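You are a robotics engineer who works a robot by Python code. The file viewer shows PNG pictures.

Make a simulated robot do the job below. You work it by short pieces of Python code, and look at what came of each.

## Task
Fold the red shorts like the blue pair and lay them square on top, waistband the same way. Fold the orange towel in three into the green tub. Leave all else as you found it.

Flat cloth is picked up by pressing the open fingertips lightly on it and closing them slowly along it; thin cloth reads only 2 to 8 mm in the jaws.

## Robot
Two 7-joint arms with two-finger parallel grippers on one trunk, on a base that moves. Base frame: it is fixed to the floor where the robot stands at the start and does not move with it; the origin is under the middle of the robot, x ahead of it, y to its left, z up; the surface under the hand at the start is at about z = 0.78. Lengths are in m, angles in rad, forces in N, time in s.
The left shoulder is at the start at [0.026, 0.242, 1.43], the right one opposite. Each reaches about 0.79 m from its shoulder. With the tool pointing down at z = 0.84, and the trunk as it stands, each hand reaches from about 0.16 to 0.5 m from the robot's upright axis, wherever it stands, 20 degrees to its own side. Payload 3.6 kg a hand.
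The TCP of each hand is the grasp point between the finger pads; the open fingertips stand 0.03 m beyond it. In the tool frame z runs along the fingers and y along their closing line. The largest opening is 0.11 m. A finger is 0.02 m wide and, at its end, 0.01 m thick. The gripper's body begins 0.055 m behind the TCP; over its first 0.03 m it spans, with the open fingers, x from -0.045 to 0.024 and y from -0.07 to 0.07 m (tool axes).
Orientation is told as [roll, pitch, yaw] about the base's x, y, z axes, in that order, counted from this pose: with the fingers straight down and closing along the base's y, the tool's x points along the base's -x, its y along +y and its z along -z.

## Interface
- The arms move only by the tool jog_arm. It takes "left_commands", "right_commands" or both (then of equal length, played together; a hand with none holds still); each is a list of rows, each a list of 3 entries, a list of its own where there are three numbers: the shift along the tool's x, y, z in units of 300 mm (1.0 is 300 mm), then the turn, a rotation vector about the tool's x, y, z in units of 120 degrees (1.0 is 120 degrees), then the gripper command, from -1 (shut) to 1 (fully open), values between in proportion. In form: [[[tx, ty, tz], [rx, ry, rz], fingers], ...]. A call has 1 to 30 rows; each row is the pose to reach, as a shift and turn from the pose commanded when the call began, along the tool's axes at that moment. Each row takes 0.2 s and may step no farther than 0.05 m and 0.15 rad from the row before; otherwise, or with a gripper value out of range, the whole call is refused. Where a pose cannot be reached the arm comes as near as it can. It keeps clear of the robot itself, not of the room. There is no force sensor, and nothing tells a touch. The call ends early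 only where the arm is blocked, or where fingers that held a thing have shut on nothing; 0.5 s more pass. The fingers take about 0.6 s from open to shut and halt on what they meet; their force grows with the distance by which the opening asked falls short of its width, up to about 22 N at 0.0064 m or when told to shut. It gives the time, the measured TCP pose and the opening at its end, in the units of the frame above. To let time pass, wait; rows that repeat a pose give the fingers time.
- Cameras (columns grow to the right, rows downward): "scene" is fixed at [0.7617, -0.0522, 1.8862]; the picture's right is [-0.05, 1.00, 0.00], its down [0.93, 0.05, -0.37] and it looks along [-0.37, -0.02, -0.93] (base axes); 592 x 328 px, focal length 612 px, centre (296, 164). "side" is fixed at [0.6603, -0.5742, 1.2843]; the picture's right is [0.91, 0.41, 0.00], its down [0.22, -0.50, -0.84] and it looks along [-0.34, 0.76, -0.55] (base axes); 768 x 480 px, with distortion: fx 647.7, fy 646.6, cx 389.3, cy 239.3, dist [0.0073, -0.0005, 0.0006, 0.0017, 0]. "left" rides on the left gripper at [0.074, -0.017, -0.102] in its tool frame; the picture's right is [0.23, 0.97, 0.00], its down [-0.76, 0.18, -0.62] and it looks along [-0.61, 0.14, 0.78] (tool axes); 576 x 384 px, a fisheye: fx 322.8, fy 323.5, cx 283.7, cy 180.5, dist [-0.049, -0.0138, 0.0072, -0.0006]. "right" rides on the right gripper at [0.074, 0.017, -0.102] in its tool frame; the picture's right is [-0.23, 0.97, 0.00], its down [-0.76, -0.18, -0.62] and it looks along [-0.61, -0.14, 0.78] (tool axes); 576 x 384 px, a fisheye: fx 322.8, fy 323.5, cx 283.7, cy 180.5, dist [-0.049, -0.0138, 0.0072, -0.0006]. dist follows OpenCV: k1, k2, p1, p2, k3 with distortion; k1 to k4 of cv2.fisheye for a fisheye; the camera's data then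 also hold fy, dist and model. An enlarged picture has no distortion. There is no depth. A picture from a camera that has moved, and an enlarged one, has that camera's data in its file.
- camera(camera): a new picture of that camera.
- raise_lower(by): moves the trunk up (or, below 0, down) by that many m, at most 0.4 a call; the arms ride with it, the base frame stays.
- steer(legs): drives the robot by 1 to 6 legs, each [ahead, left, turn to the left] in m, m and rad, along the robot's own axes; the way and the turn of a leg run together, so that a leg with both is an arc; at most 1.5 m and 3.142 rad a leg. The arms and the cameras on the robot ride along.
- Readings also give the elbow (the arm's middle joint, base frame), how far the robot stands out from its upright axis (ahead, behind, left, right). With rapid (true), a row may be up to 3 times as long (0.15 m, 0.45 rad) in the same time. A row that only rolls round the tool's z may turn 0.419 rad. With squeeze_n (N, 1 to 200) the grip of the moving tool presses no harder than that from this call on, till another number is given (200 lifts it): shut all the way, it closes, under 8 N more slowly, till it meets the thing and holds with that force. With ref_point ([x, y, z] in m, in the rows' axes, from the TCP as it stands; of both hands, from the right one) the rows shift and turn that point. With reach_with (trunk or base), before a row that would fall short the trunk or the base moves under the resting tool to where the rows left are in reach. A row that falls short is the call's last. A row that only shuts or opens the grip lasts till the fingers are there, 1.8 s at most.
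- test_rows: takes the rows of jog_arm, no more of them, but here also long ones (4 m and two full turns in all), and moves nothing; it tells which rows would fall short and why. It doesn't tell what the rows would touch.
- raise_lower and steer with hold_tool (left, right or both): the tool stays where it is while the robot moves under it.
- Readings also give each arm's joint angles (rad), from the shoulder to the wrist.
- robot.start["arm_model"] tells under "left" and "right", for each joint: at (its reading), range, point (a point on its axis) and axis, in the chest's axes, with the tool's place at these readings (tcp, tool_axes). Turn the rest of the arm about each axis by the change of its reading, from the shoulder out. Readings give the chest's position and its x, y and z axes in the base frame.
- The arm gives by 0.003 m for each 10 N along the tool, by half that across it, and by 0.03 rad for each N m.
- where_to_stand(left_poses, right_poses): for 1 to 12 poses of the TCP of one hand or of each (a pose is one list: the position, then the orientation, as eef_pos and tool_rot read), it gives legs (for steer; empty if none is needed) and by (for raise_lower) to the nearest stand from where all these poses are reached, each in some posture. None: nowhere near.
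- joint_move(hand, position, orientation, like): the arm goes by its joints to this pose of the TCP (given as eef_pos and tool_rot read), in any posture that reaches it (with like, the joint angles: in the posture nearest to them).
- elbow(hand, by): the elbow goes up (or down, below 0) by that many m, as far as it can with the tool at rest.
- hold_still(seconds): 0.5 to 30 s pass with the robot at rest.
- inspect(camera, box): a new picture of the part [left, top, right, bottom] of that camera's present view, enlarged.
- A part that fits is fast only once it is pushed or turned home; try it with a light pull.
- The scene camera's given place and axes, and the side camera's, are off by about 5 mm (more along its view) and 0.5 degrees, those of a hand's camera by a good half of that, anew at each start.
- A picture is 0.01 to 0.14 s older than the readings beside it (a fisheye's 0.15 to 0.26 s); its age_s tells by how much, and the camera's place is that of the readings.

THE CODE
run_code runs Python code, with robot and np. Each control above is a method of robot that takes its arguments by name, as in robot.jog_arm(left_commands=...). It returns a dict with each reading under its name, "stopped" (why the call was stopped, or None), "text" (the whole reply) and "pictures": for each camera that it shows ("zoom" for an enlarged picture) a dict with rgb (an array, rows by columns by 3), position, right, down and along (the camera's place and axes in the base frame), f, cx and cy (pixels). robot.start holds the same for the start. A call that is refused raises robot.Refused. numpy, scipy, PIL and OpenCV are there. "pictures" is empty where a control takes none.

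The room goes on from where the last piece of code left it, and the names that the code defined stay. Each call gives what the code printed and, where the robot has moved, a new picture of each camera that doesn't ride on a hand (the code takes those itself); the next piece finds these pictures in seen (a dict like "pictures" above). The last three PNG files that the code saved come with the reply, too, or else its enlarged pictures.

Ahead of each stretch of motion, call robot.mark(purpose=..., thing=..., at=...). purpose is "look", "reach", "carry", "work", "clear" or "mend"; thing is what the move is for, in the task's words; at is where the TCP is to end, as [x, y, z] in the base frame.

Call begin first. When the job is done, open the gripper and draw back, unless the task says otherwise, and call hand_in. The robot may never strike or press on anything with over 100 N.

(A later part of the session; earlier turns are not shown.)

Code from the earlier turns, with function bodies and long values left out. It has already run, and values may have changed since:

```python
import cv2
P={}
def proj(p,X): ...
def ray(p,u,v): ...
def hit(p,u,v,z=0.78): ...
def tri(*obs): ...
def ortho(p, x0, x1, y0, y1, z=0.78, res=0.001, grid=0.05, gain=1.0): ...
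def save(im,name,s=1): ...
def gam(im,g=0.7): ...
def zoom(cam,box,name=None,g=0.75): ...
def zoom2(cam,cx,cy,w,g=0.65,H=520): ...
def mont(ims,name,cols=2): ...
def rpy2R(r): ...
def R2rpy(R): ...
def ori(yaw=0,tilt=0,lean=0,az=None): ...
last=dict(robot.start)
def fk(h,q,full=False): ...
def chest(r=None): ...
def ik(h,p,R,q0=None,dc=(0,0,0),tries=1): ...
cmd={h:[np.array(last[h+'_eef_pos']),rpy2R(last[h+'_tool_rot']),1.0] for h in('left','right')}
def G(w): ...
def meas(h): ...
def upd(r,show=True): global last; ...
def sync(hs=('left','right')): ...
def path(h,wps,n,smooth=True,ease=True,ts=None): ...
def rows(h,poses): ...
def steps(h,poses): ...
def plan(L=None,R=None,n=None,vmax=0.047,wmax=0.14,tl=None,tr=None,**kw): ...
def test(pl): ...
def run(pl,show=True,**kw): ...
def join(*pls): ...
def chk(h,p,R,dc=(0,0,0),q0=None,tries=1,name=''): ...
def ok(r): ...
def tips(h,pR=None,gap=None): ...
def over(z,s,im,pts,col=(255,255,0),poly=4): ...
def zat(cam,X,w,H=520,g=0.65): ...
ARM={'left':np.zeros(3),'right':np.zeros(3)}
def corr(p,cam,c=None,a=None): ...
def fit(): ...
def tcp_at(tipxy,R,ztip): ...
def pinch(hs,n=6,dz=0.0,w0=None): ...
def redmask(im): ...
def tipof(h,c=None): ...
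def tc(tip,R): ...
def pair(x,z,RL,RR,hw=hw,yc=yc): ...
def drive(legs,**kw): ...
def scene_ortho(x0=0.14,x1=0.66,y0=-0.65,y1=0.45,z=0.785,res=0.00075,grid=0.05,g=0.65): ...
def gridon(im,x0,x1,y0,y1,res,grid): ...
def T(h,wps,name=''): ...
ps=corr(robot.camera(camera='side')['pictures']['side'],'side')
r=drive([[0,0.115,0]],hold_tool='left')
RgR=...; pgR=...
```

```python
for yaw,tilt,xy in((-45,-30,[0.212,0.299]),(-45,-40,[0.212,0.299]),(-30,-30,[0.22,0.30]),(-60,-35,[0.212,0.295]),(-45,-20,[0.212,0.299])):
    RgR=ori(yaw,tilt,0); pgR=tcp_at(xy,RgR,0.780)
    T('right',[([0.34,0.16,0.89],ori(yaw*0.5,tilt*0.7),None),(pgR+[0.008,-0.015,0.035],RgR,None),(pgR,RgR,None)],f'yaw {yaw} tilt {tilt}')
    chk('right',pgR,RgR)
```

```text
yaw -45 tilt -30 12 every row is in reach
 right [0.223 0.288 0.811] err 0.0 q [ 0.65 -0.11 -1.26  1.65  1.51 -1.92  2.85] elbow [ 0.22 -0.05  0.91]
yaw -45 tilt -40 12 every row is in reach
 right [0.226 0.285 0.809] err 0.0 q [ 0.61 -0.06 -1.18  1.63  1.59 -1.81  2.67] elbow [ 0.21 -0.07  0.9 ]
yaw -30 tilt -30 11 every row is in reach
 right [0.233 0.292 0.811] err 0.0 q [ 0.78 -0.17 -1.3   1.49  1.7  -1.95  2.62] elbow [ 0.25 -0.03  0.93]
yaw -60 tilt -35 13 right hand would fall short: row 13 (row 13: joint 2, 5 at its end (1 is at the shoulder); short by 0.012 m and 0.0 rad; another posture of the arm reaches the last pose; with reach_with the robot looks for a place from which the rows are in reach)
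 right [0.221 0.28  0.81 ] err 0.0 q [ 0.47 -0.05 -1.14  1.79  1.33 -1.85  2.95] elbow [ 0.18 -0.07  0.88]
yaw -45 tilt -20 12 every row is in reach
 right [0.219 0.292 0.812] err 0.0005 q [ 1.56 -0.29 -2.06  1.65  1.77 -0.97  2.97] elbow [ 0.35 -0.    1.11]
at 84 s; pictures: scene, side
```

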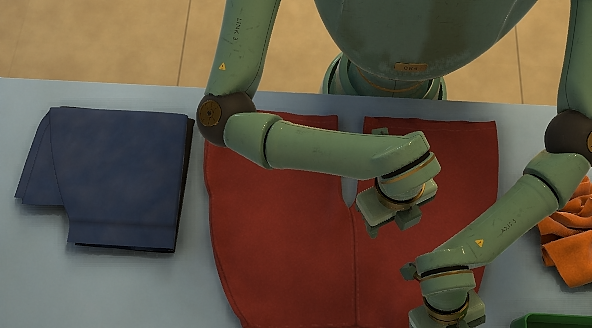

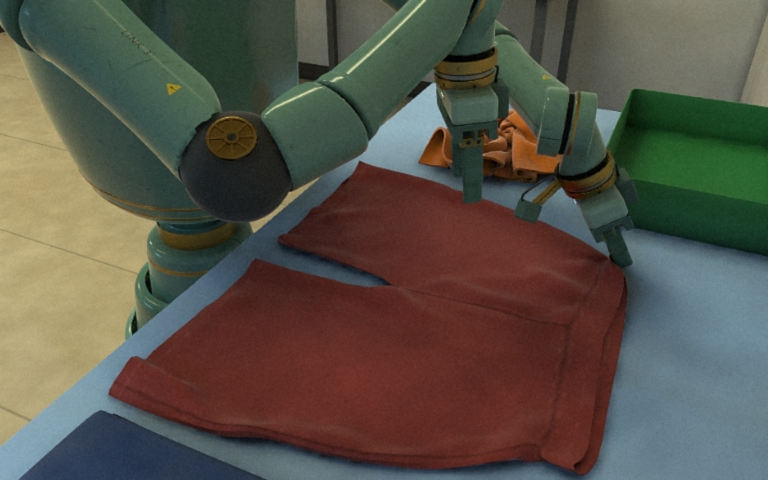

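```python
RgR=ori(-30,-30,0); pgR=tcp_at(np.array([0.216,0.298])-ARM['right'][:2],RgR,0.7805)
plA=plan(R=[([0.34,0.17,0.89],ori(-12,-20),None),(pgR+[0.008,-0.012,0.035],RgR,None),(pgR,RgR,None)],tr=[7,12,15],n=15)
print(steps('right',plA['right']))
plA['left']=[tuple(cmd['left'])]*15
sv={h:list(v) for h,v in cmd.items()}
for hR,yawR,tiltR in((0.18,-15,-25),(0.15,-15,-25),(0.15,-15,-10)):
    cmd['right']=[pgR,RgR,-1]
    RR1=ori(yawR,tiltR,10); RL1=ori(0,38)
    plB=plan(L=[(tc([0.642,0.165,0.86],ori(15,32)),ori(15,32),None),(tc([0.642,0.10,0.905],RL1),RL1,None)],R=[(tc([0.216,0.235,0.78+hR*0.55],ori(-25,-28,5)),ori(-25,-28,5),None),(tc([0.216,0.12,0.78+hR],RR1),RR1,None)],n=9,tl=[1,2],tr=[1,2])
    cmd.update({h:list(v) for h,v in sv.items()})
    r=test(join(plA,plB))
```

```text
(np.float64(0.05051522607844183), 0.16168638869430826)
24 rows: right hand would fall short: row 22, 23, 24 (row 22: the arm would meet the robot's body; short by 0.023 m and 0.017 rad; the last pose is in reach with the trunk moved by 0.1 m; with reach_with the robot looks for a place from which the rows are in reach)
24 rows: right hand would fall short: row 22, 23, 24 (row 22: the arm would meet the robot's body; short by 0.024 m and 0.035 rad; the last pose is in reach with the trunk moved by 0.1 m; with reach_with the robot looks for a place from which the rows are in reach)
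24 rows: right hand would fall short: row 21, 22, 23, 24 (row 21: the arm would meet the robot's body; short by 0.014 m and 0.035 rad; the last pose is in reach with the trunk moved by 0.15 m; with reach_with the robot looks for a place from which the rows are in reach)
at 84 s; pictures: scene, side
```

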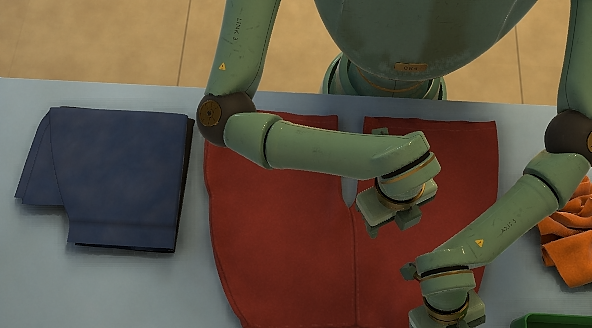

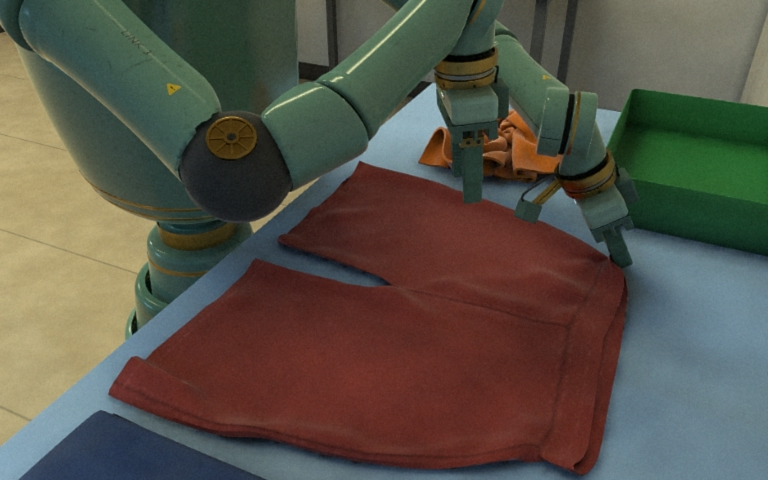

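```python
def setcmd(pl):
    for h,p in pl.items(): cmd[h]=list(p[-1])
def restore(): cmd.update({h:list(v) for h,v in sv.items()})
plA=plan(R=[([0.34,0.17,0.89],ori(-12,-20),None),(pgR+[0.008,-0.012,0.035],RgR,None),(pgR,RgR,None)],tr=[9,14,17],n=18)
plA['left']=[tuple(cmd['left'])]*18
def W_(tip,R): return (tc(tip,R),R,None)
sh=0.16
for xR,hR,yawR,tiltR,endR in((0.24,0.17,-20,-42,(0,-35,8)),(0.25,0.15,-20,-40,(0,-35,8)),(0.24,0.15,-35,-45,(-10,-35,8))):
    setcmd(plA)
    plB=plan(L=[W_([0.642,0.165,0.86],ori(15,32)),W_([0.645,0.10,0.905],ori(0,38))],R=[W_([0.225,0.235,0.78+hR*0.55],ori(-28,-35,3)),W_([xR,0.12,0.78+hR],ori(yawR,tiltR,5))],n=9,tl=[1,2],tr=[1,2])
    setcmd(plB)
    plC=plan(L=[W_([0.645,-0.11+sh,0.86],ori(-15,42)),W_([0.643,-0.137+sh,0.805],ori(-25,42))],R=[W_([0.23,-0.16+sh,0.78+hR*0.6],ori((yawR+endR[0])/2,-42,8)),W_([0.216,-0.236+sh,0.805],ori(*endR))],n=9,tl=[1,2],tr=[1,2])
    restore()
    r=test({h:plA[h][1::2]+plB[h]+plC[h] for h in plA})
```

```text
27 rows: every row is in reach
27 rows: every row is in reach
27 rows: every row is in reach
at 84 s; pictures: scene, side
```

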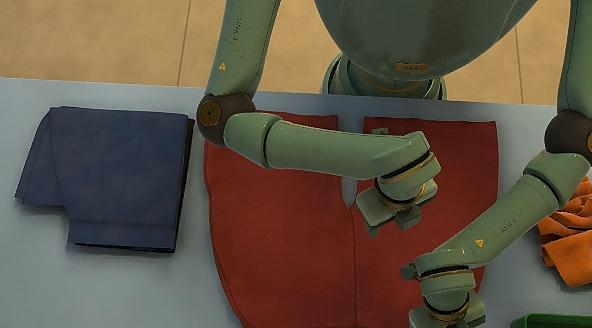

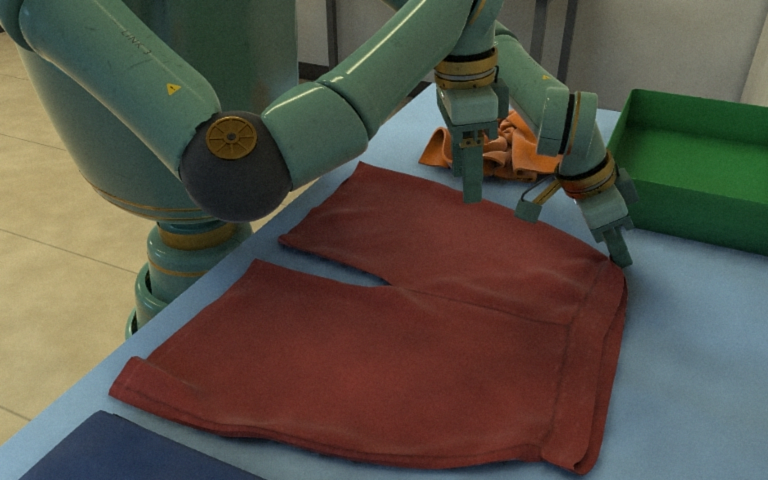

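```python
restore()
pgR=tcp_at(np.array([0.216,0.298])-ARM['right'][:2],RgR,0.7812)
plA=plan(R=[([0.34,0.17,0.89],ori(-12,-20),None),(pgR+[0.008,-0.012,0.035],RgR,None),(pgR,RgR,None)],tr=[9,14,17],n=18)
print(steps('right',plA['right']))
run(plA)
def hand(h,pts=None,name=None,s=1.6):
    p=robot.camera(camera=h)['pictures'][h]; P[h]=p
    im=cv2.resize(gam(p['rgb']),None,fx=s,fy=s,interpolation=cv2.INTER_CUBIC)
    if pts is not None: over(corr(p,h),s,im,pts,(0,255,0),0)
    if name: save(im,name)
    return im
hand('right',[[0.197,0.312,0.785]],'right',2);
```

```text
(np.float64(0.04517223892658189), 0.12107098975351246)
t 88.0 stopped None base [-0.007, 0.1266, -0.007] chest [0.0488, 0.1275, 1.1791]
  left [0.6328 0.1888 0.82  ] rot [  0.3 -28.2  24.9] gap 0.0106 err mm [-0.4 -0.4  1.4] deg 0.1 q [ 1.22  0.03 -1.27  0.93  1.   -1.62  1.85] elb [0.3459, 0.3499, 1.031]
  right [0.2299 0.2935 0.8163] rot [ -0.2  30.1 -29.8] gap 0.0544 err mm [-0.3  0.2  4.1] deg 0.3 q [ 0.91 -0.15 -1.43  1.5   1.76 -1.79  2.62] elb [0.2789, -0.0392, 0.957]
at 88 s; pictures: scene, side, right.png
```

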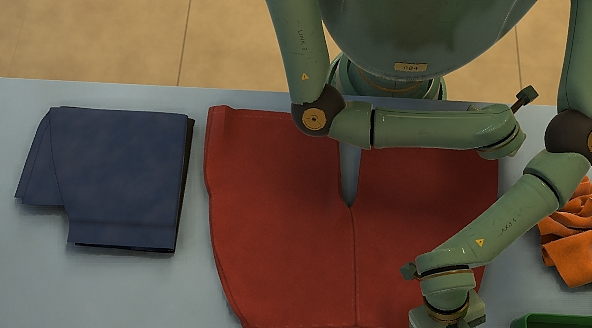

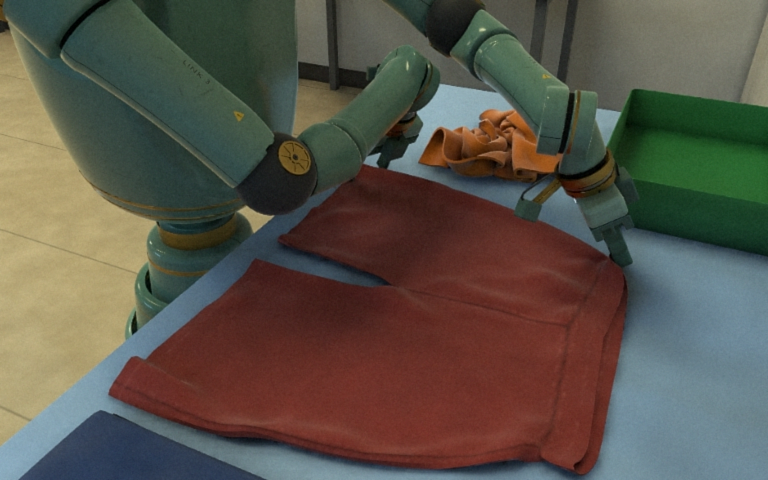

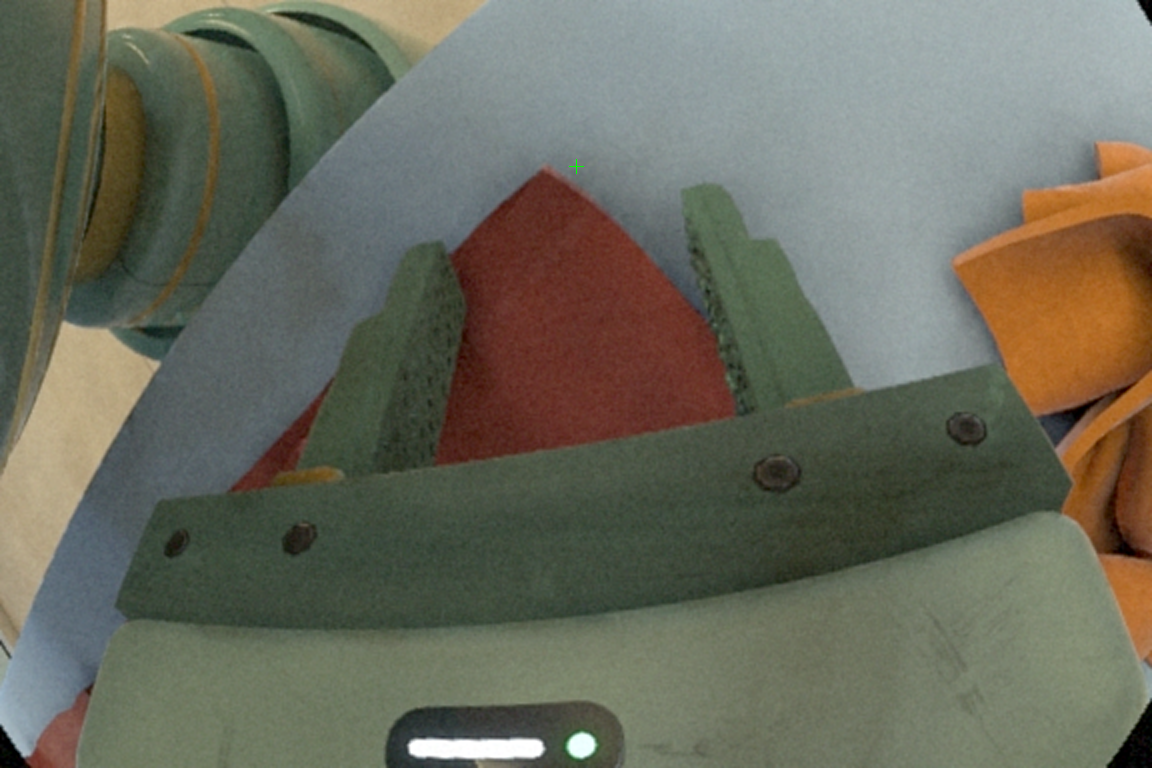

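```python
pinch(['right'],dz=0.002)
if last['right_finger_gap']>0.002:
    sync(['left'])
    robot.mark(purpose='work',thing='red shorts, fold leg onto leg',at=[0.225,-0.235,0.82])
    plB=plan(L=[W_([0.642,0.165,0.86],ori(15,32)),W_([0.645,0.10,0.905],ori(0,38))],R=[W_([0.222,0.24,0.88],ori(-28,-35,3)),W_([0.238,0.12,0.955],ori(-20,-42,5))],n=10,tl=[1,2],tr=[1,2])
    r=test(plB)
    if ok(r): run(plB)
```

```text
t 95.2 stopped None base [-0.007, 0.1266, -0.007] chest [0.0491, 0.128, 1.1789]
  left [0.6329 0.1892 0.8198] rot [  0.3 -28.2  24.9] gap 0.0106 err mm [-0.3  0.   1.2] deg 0.1 q [ 1.22  0.03 -1.27  0.93  1.   -1.63  1.85] elb [0.3459, 0.3499, 1.031]
  right [0.2298 0.2939 0.8167] rot [  0.   30.2 -29.8] gap 0.0034 err mm [-0.4  0.6  2.5] deg 0.3 q [ 0.91 -0.15 -1.43  1.51  1.76 -1.79  2.62] elb [0.279, -0.0401, 0.9569]
10 rows: every row is in reach
t 98.4 stopped None base [-0.007, 0.1266, -0.007] chest [0.0493, 0.1279, 1.1785]
  left [0.631  0.1001 0.9222] rot [ -0.2 -37.7   0.1] gap 0.0106 err mm [-0.5  0.1 -0.1] deg 0.3 q [ 1.32  0.01 -1.28  1.19  0.98 -1.63  1.62] elb [0.359, 0.345, 1.0599]
  right [0.2519 0.1134 0.9713] rot [  5.   41.9 -20.2] gap 0.0029 err mm [0.8 0.2 0. ] deg 0.2 q [ 1.13  0.42 -1.17  2.11  2.44 -1.93  2.65] elb [0.3189, -0.2163, 1.0191]
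at 99 s; pictures: scene, side
```

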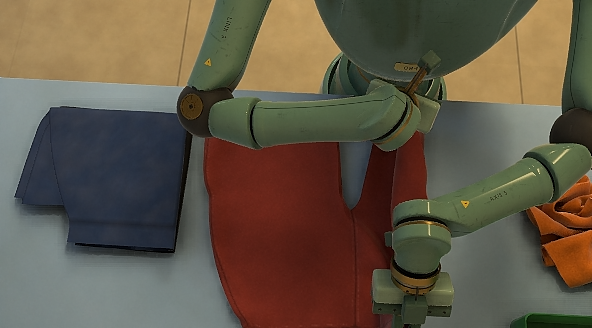

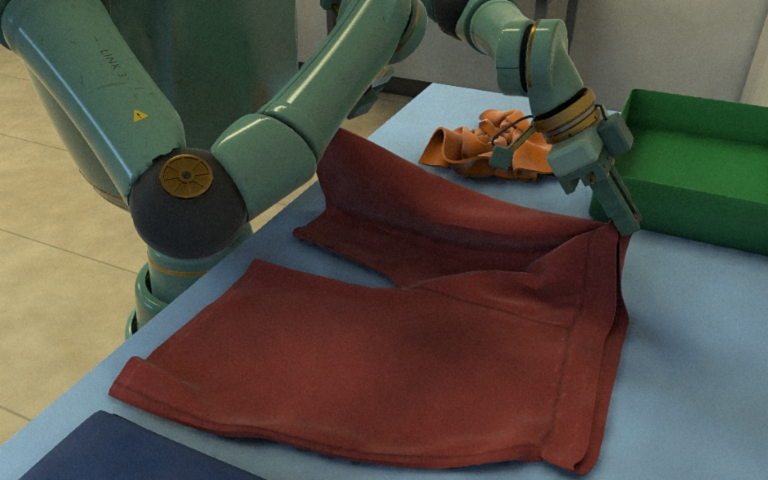

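```python
drive([[0,-0.165,0]]); sync()
plC=plan(L=[W_([0.646,-0.11,0.862],ori(-15,42)),W_([0.645,-0.134,0.815],ori(-25,42))],R=[W_([0.22,-0.165,0.895],ori(-10,-42,8)),W_([0.211,-0.228,0.825],ori(0,-35,8))],n=9,tl=[1,2],tr=[1,2])
r=test(plC)
if ok(r): run(plC)
```

```text
t 100.4 stopped None base [-0.0063, -0.0379, -0.007] chest [0.0487, -0.0372, 1.1786]
  left [ 0.6303 -0.0648  0.9222] rot [ -0.2 -37.7   0.1] gap 0.0106 err mm [-0.5  0.1 -0.1] deg 0.3 q [ 1.32  0.01 -1.28  1.19  0.98 -1.63  1.62] elb [0.359, 0.18, 1.0598]
  right [ 0.2511 -0.0517  0.9711] rot [  5.1  41.9 -20.1] gap 0.0029 err mm [0.8 0.2 0. ] deg 0.2 q [ 1.13  0.42 -1.17  2.11  2.44 -1.93  2.65] elb [0.3181, -0.381, 1.0191]
[]
9 rows: every row is in reach
t 103.6 stopped None base [-0.0063, -0.0375, -0.005] chest [0.0486, -0.0363, 1.1788]
  left [ 0.6312 -0.1267  0.8325] rot [  0.1 -41.8 -25.2] gap 0.0104 err mm [-0.5  1.1  1.2] deg 0.2 q [ 1.24 -0.08 -1.43  0.92  0.83 -0.97  1.06] elb [0.3431, 0.151, 1.0341]
  right [ 0.2237 -0.2306  0.8426] rot [ 8.  35.3 -0.1] gap 0.003 err mm [ 0.2  0.5 -0.2] deg 0.3 q [ 0.7   0.91 -1.07  2.22  2.26 -2.14  1.98] elb [0.188, -0.5081, 1.002]
at 104 s; pictures: scene, side
```

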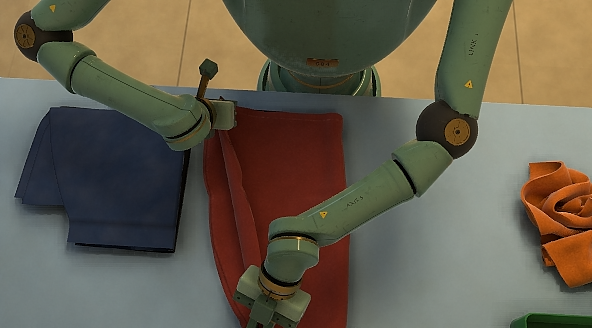

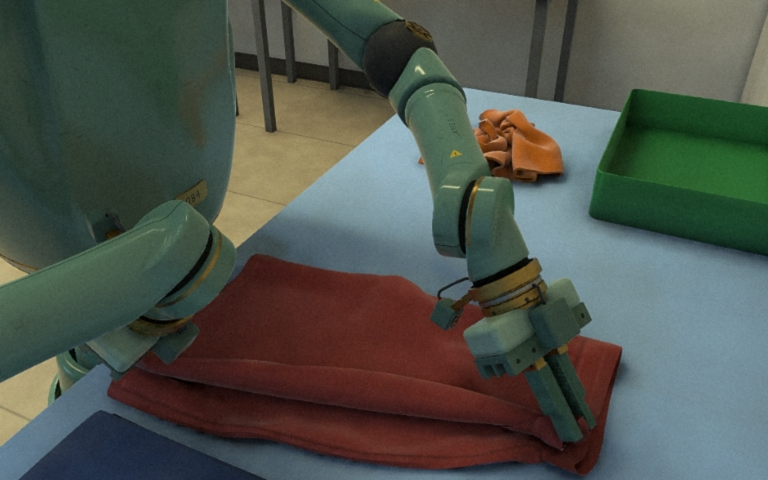

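```python
def side_ortho(x0=0.14,x1=0.74,y0=-0.35,y1=0.15,z=0.79,res=0.0006):
    ps=corr(robot.camera(camera='side')['pictures']['side'],'side')
    return gridon(gam(ortho(ps,x0,x1,y0,y1,z,res,None),0.65),x0,x1,y0,y1,res,0.05)
save(scene_ortho(y0=-0.35,y1=0.15,res=0.0006,z=0.79),'o')
z,im,s=zoom2('side',360,390,560,H=900); save(im,'z1')
save(np.hstack([hand('right',s=1.35),hand('left',s=1.35)]),'hands')
```

```text
at 104 s; pictures: o.png, z1.png, hands.png
```

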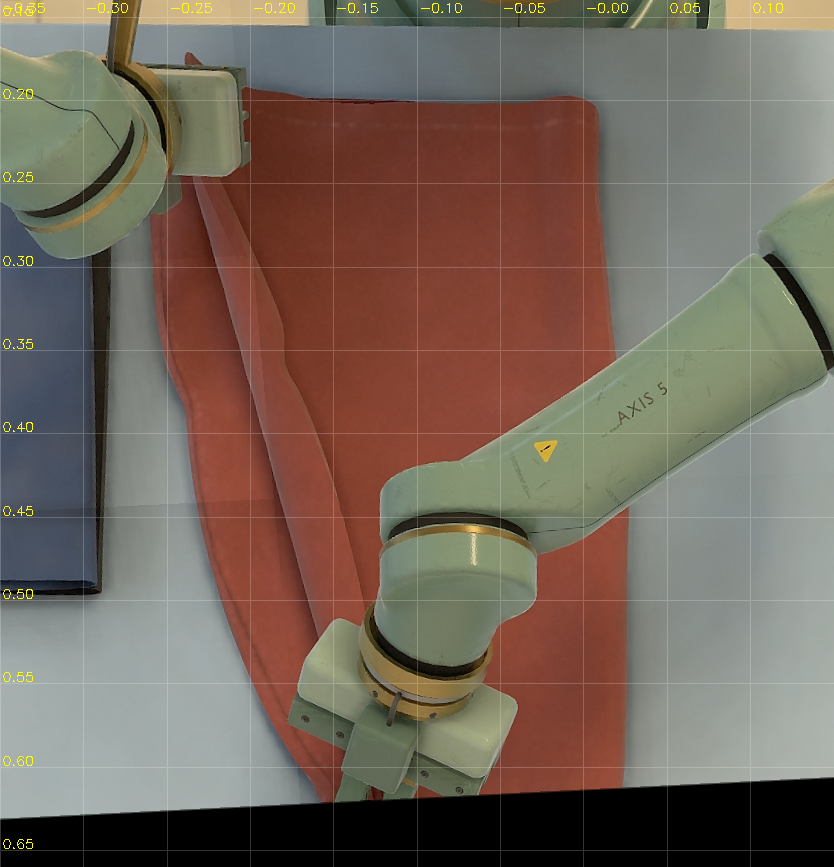

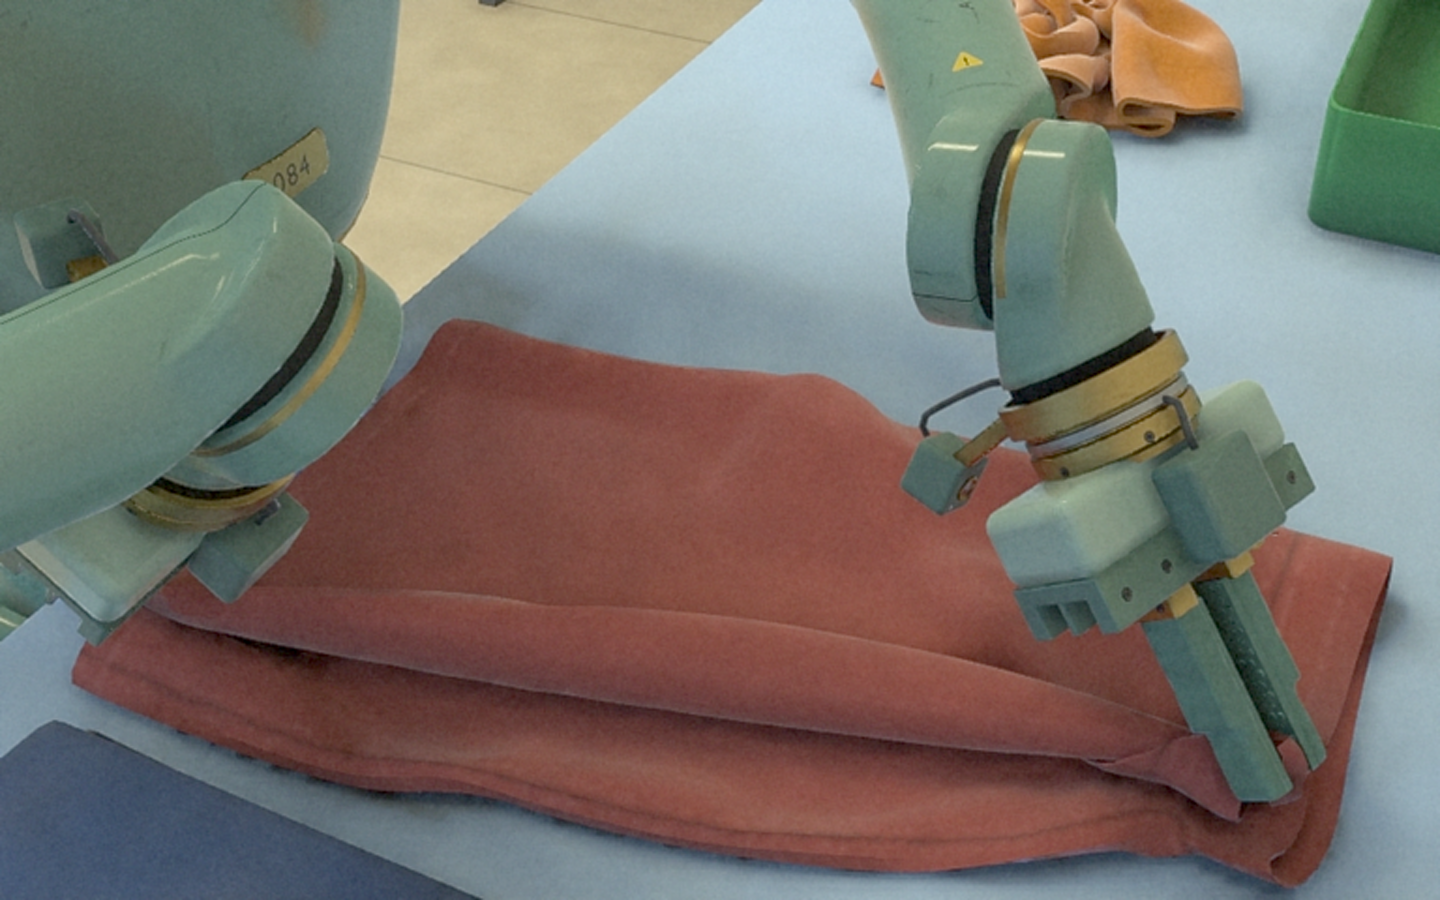

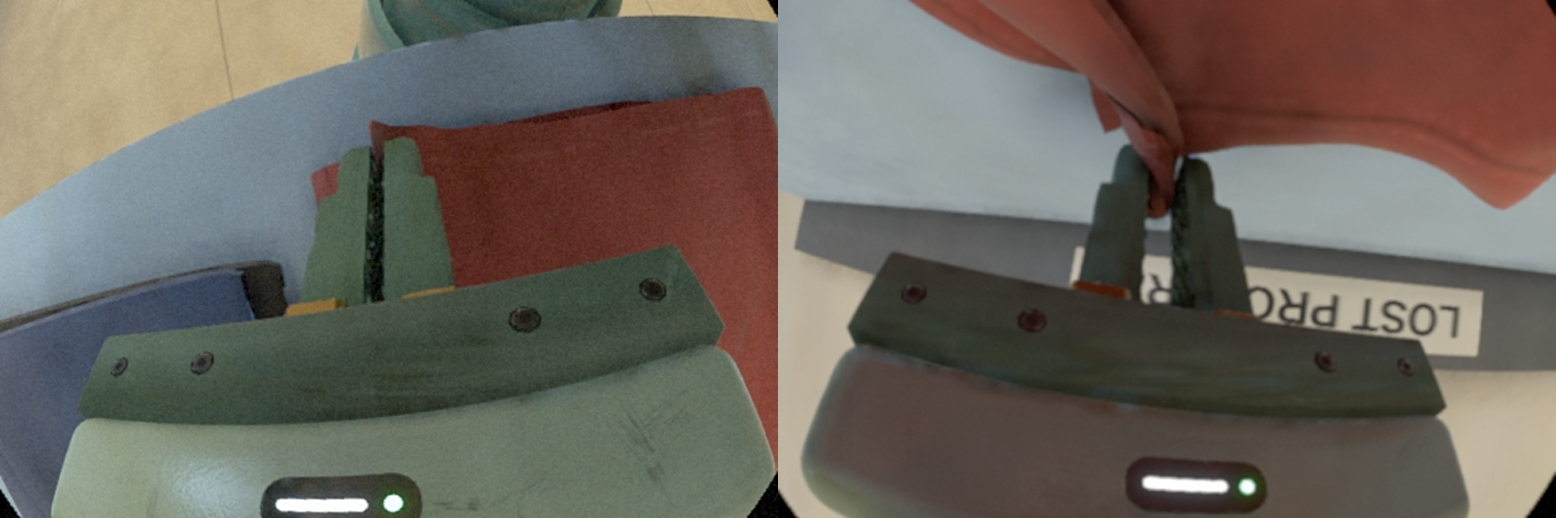

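```python
sync()
RL,RR=ori(-25,42),ori(0,-35,12)
pl=plan(L=[W_([0.641,-0.148,0.806],RL)],R=[W_([0.214,-0.241,0.812],RR)],n=3)
setcmd(pl); sv2={h:list(v) for h,v in cmd.items()}
pl2=plan(L=[(tc([0.641,-0.153,0.806],RL),RL,G(0.04)),(tc([0.645,-0.175,0.82],RL),RL,G(0.05)),(tc([0.62,-0.15,0.90],ori(-25,38)),ori(-25,38),G(0.055))],
         R=[(tc([0.214,-0.247,0.812],RR),RR,G(0.04)),(tc([0.214,-0.268,0.826],RR),RR,G(0.05)),(tc([0.24,-0.27,0.90],ori(0,-28,6)),ori(0,-28,6),G(0.055))],n=9,tl=[3,5.5,9],tr=[3,5.5,9],ease=False)
sync(); pl=join(pl,pl2); r=test(pl)
robot.mark(purpose='clear',thing='red shorts, folded lengthwise',at=[0.25,-0.27,0.92])
if ok(r): run(pl)
```

```text
12 rows: every row is in reach
t 111.5 stopped None base [-0.0063, -0.0375, -0.007] chest [0.0488, -0.0368, 1.1783]
  left [ 0.6074 -0.1448  0.9162] rot [  0.1 -38.3 -25.1] gap 0.0534 err mm [-0.3 -0.5 -1.1] deg 0.3 q [ 1.34 -0.06 -1.34  1.14  1.02 -1.33  1.18] elb [0.3581, 0.1581, 1.0639]
  right [ 0.2498 -0.2725  0.9192] rot [ 5.8 27.8 -0.2] gap 0.0536 err mm [-0.5 -0.2 -0.1] deg 0.3 q [ 0.9   1.08 -1.    2.35  2.48 -2.23  2.05] elb [0.193, -0.5409, 1.0619]
at 111 s; pictures: scene, side
```

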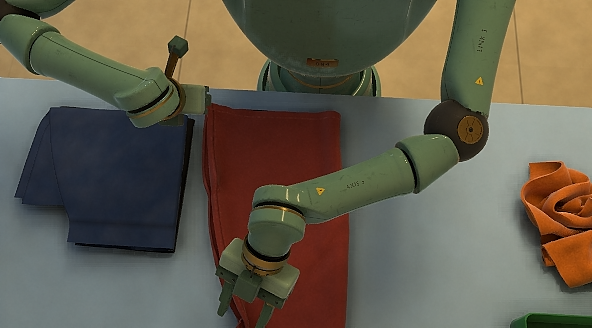

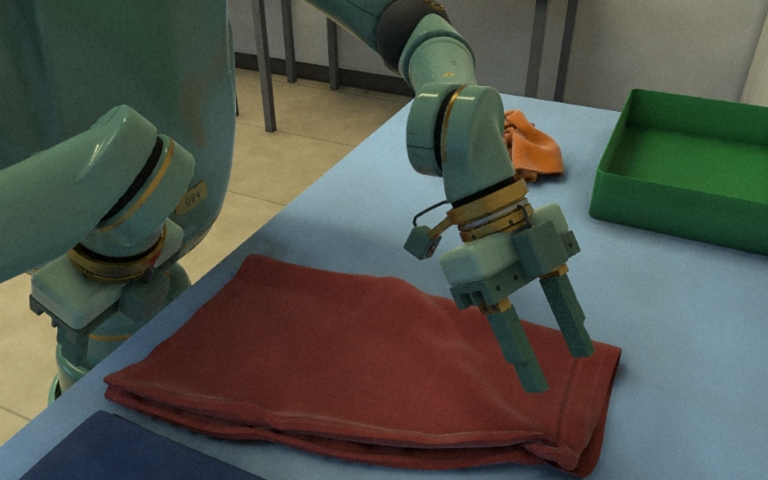

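```python
sync()
save(scene_ortho(y0=-0.65,y1=0.10,res=0.0005,z=0.795),'o')
save(side_ortho(z=0.79),'o2')
z,im,s=zoom2('side',360,390,560,H=900); save(im,'z1')
```

```text
at 111 s; pictures: o.png, o2.png, z1.png
```

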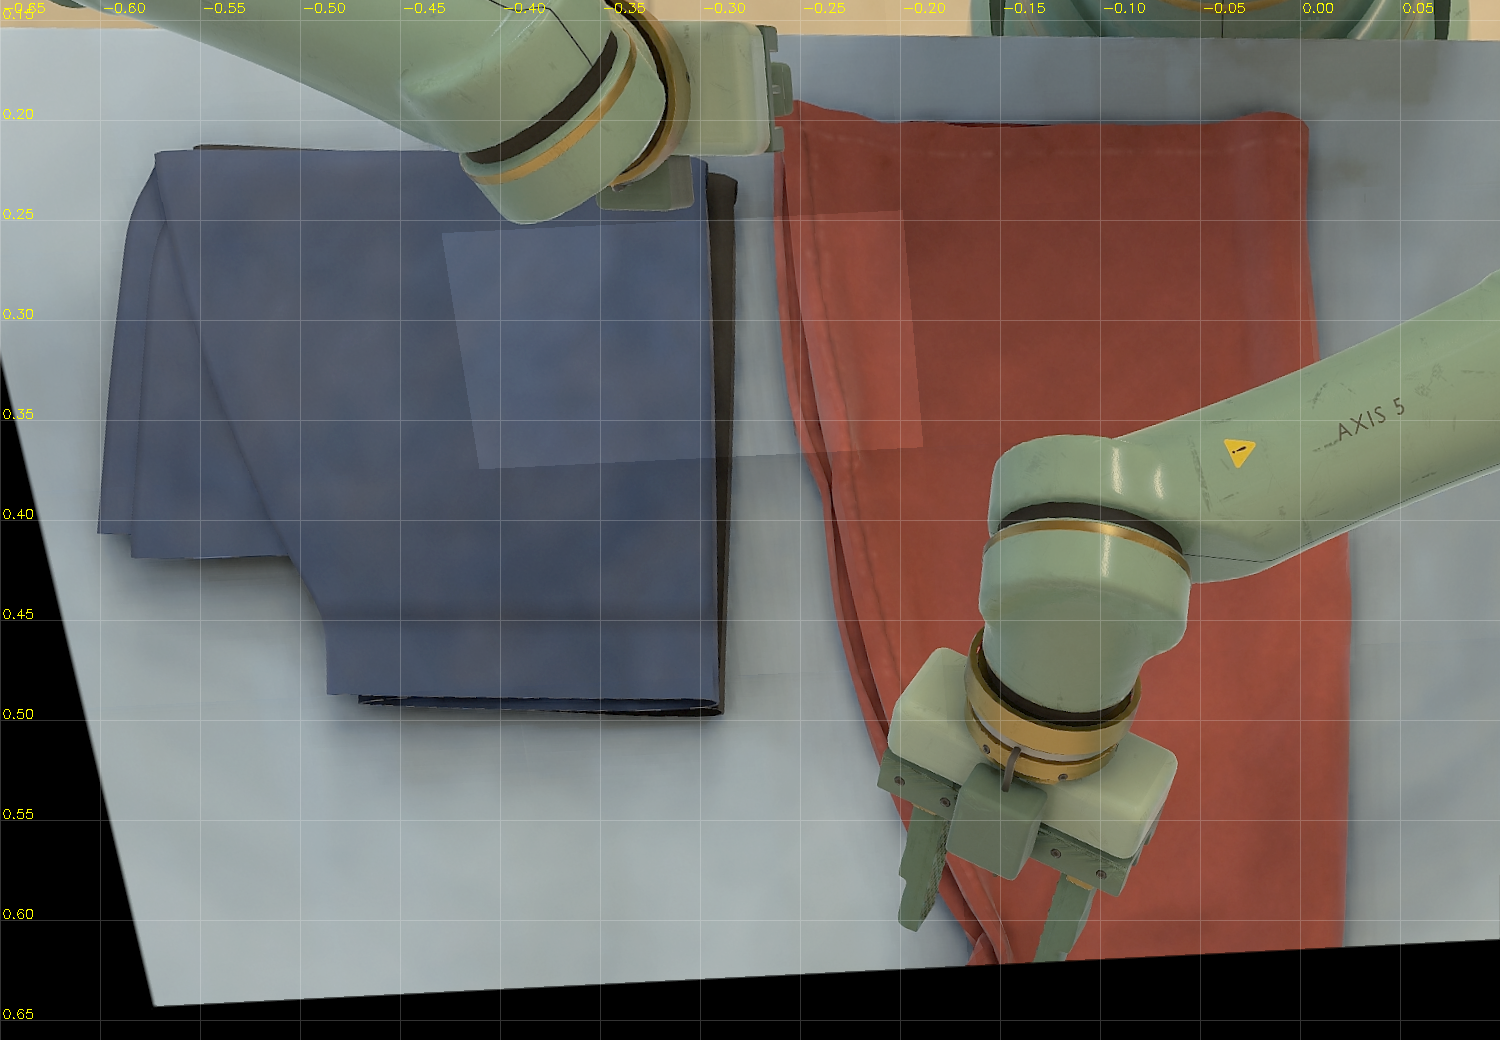

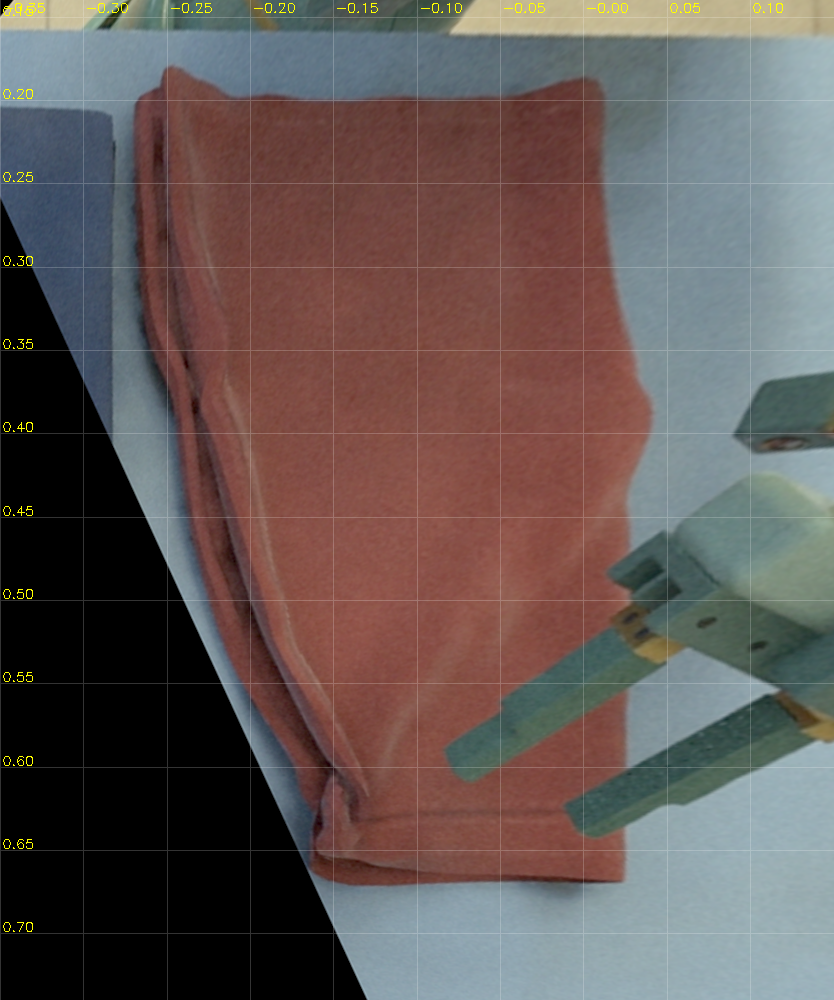

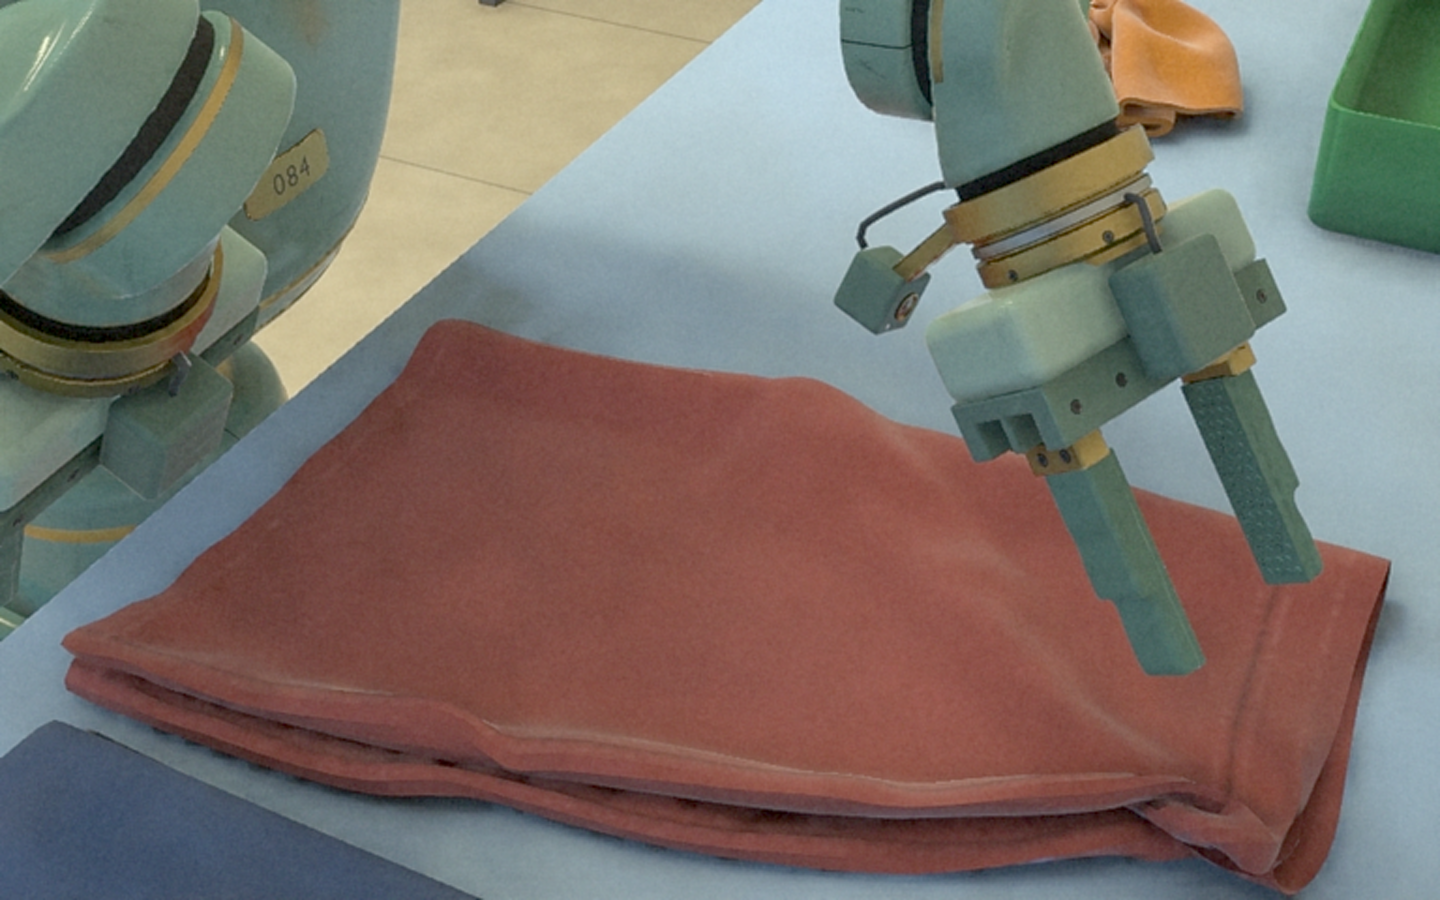

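```python
def edge_pose(h,inner_xy,out_dir,gap,lean,ztab,tilt=0):
    """fingers astride an edge: inner pad edge over inner_xy, outer finger's lowest edge at ztab. out_dir=+1: the outer finger is the one at +y"""
    R=ori(0,tilt,-out_dir*lean); y=R[:,1]*out_dir
    inner=np.array([inner_xy[0],inner_xy[1],ztab+(gap+0.009)*abs(y[2])+0.01*abs(R[2,0])])-[ARM[h][0],ARM[h][1],0]
    return inner+y*gap/2-0.03*R[:,2],R,G(gap)
xf=0.409
gL=edge_pose('left',[xf,-0.014],1,0.052,7,0.779); gR=edge_pose('right',[xf,-0.198],-1,0.052,7,0.780)
print(gL[0],gR[0])
robot.mark(purpose='reach',thing='red shorts, both edges at the cross fold',at=list(gL[0]))
pl=plan(L=[([0.46,-0.02,0.905],ori(-8,12,-5),G(0.052)),(gL[0]+[0.002,0.003,0.04],gL[1],None),gL],R=[([0.36,-0.245,0.91],ori(0,-8,7),G(0.052)),(gR[0]+[-0.002,-0.003,0.04],gR[1],None),gR],tl=[6,9,13],tr=[6,9,13],n=14)
print(steps('left',pl['left']),steps('right',pl['right'])); r=test(pl)
if ok(r):
    run(pl)
    save(np.hstack([hand('right',s=1.35),hand('left',s=1.35)]),'hands')
    z,im,s=zat('side',[0.41,-0.15,0.8],300,H=700); save(im,'z1')
```

```text
[0.4073 0.0128 0.813 ] [ 0.4102 -0.2247  0.814 ]
(np.float64(0.04027986779811176), 0.10734501994283036) (np.float64(0.03712999211305651), 0.06807048092664197)
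14 rows: every row is in reach
t 114.6 stopped None base [-0.0063, -0.0375, -0.005] chest [0.0482, -0.0362, 1.179]
  left [0.4071 0.0125 0.8137] rot [-7.2  0.   0.1] gap 0.0534 err mm [-0.2 -0.3  0.7] deg 0.2 q [ 1.11  0.44 -1.4   1.81  1.6  -1.78  1.88] elb [0.313, 0.31, 1.0099]
  right [ 0.4101 -0.2235  0.8159] rot [ 6.9 -0.1  0.2] gap 0.0534 err mm [-0.1  1.2  1.9] deg 0.2 q [ 0.66  0.65 -0.79  1.95  1.63 -2.11  1.61] elb [0.2111, -0.451, 0.958]
at 115 s; pictures: scene, side, hands.png, z1.png
```

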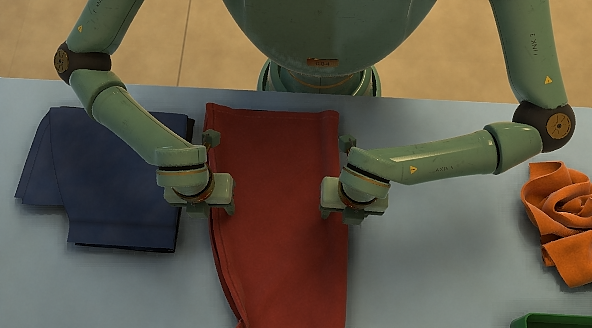

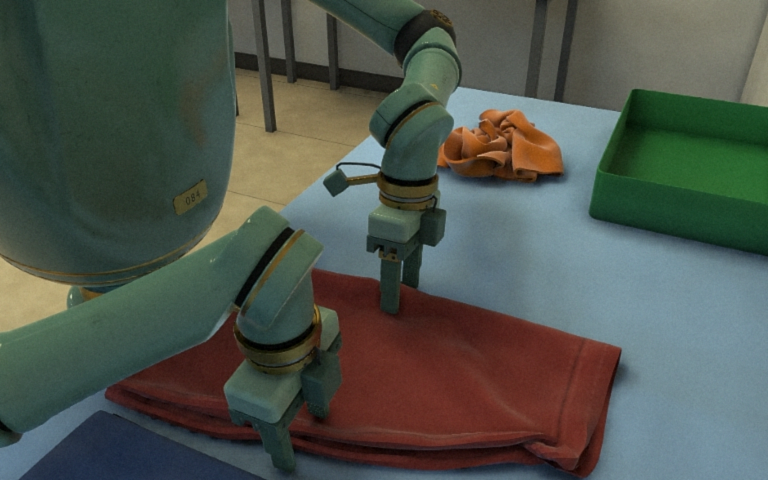

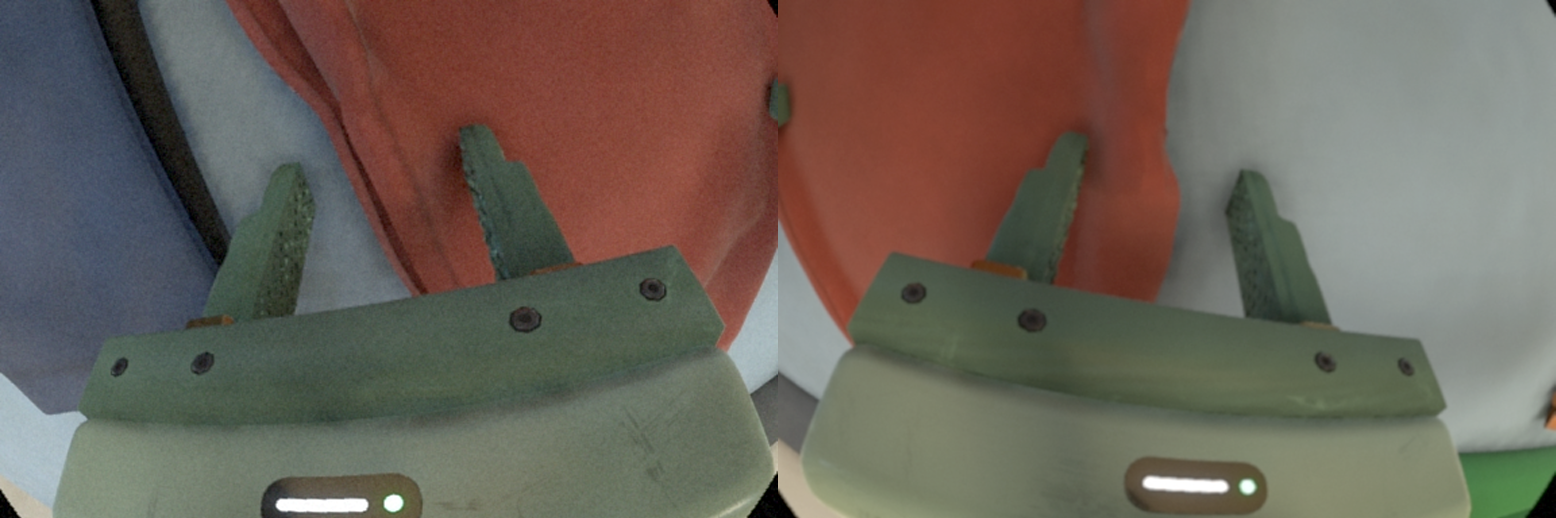

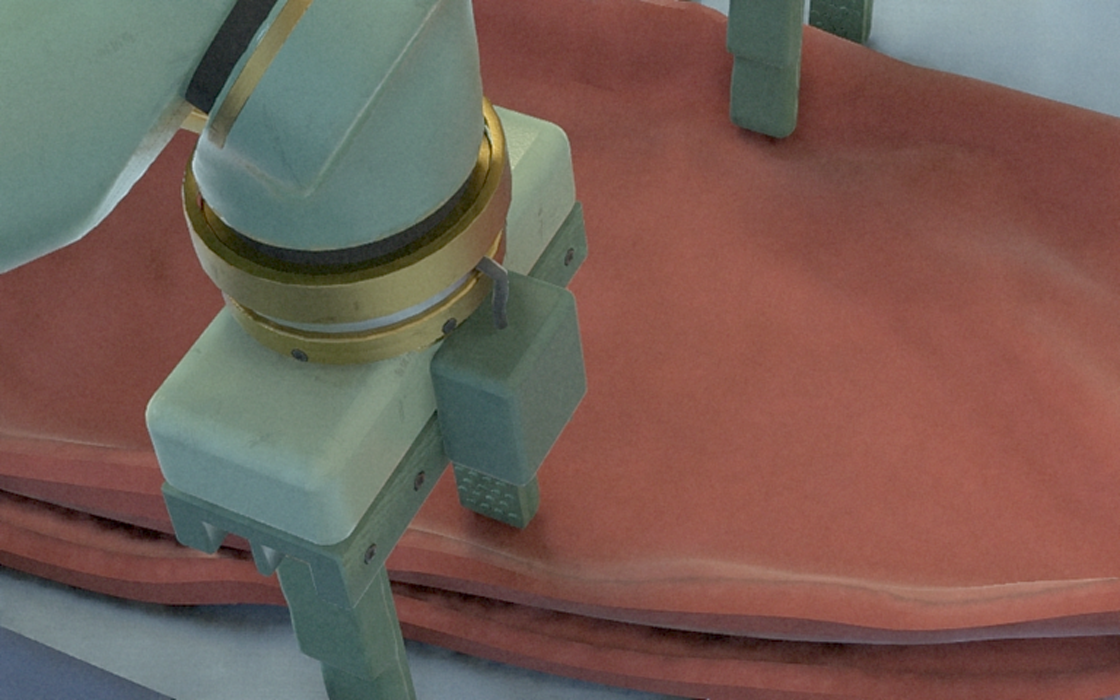

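```python
Ls=[];Rs=[]
for t in np.linspace(0,1,8)[1:]:
    gap=0.052+(0.013-0.052)*t; lean=7+8*t**1.5
    Ls.append(edge_pose('left',[xf,-0.014+0.004*t],1,gap,lean,0.7782+0.001*t)); Rs.append(edge_pose('right',[xf,-0.198-0.004*t],-1,gap,lean,0.7805+0.001*t))
for S in(Ls,Rs): S+=[(S[-1][0],S[-1][1],-1)]*2
run({'left':Ls,'right':Rs})
save(np.hstack([hand('right',s=1.35),hand('left',s=1.35)]),'hands')
z,im,s=zat('side',[0.41,-0.15,0.8],300,H=700); save(im,'z1')
```

```text
t 121.6 stopped None base [-0.0063, -0.0375, -0.005] chest [0.0479, -0.0362, 1.1789]
  left [0.4072 0.0013 0.8133] rot [-15.2  -0.1   0.1] gap 0.007 err mm [-0.1 -0.1  1.1] deg 0.2 q [ 1.04  0.47 -1.33  1.83  1.53 -1.64  1.76] elb [0.299, 0.32, 0.9971]
  right [ 0.4095 -0.2117  0.8183] rot [15.5 -0.4  0.2] gap 0.007 err mm [-0.7  1.6  3.8] deg 0.6 q [ 0.59  0.64 -0.68  1.96  1.63 -1.99  1.48] elb [0.1949, -0.451, 0.9481]
at 122 s; pictures: scene, side, hands.png, z1.png
```

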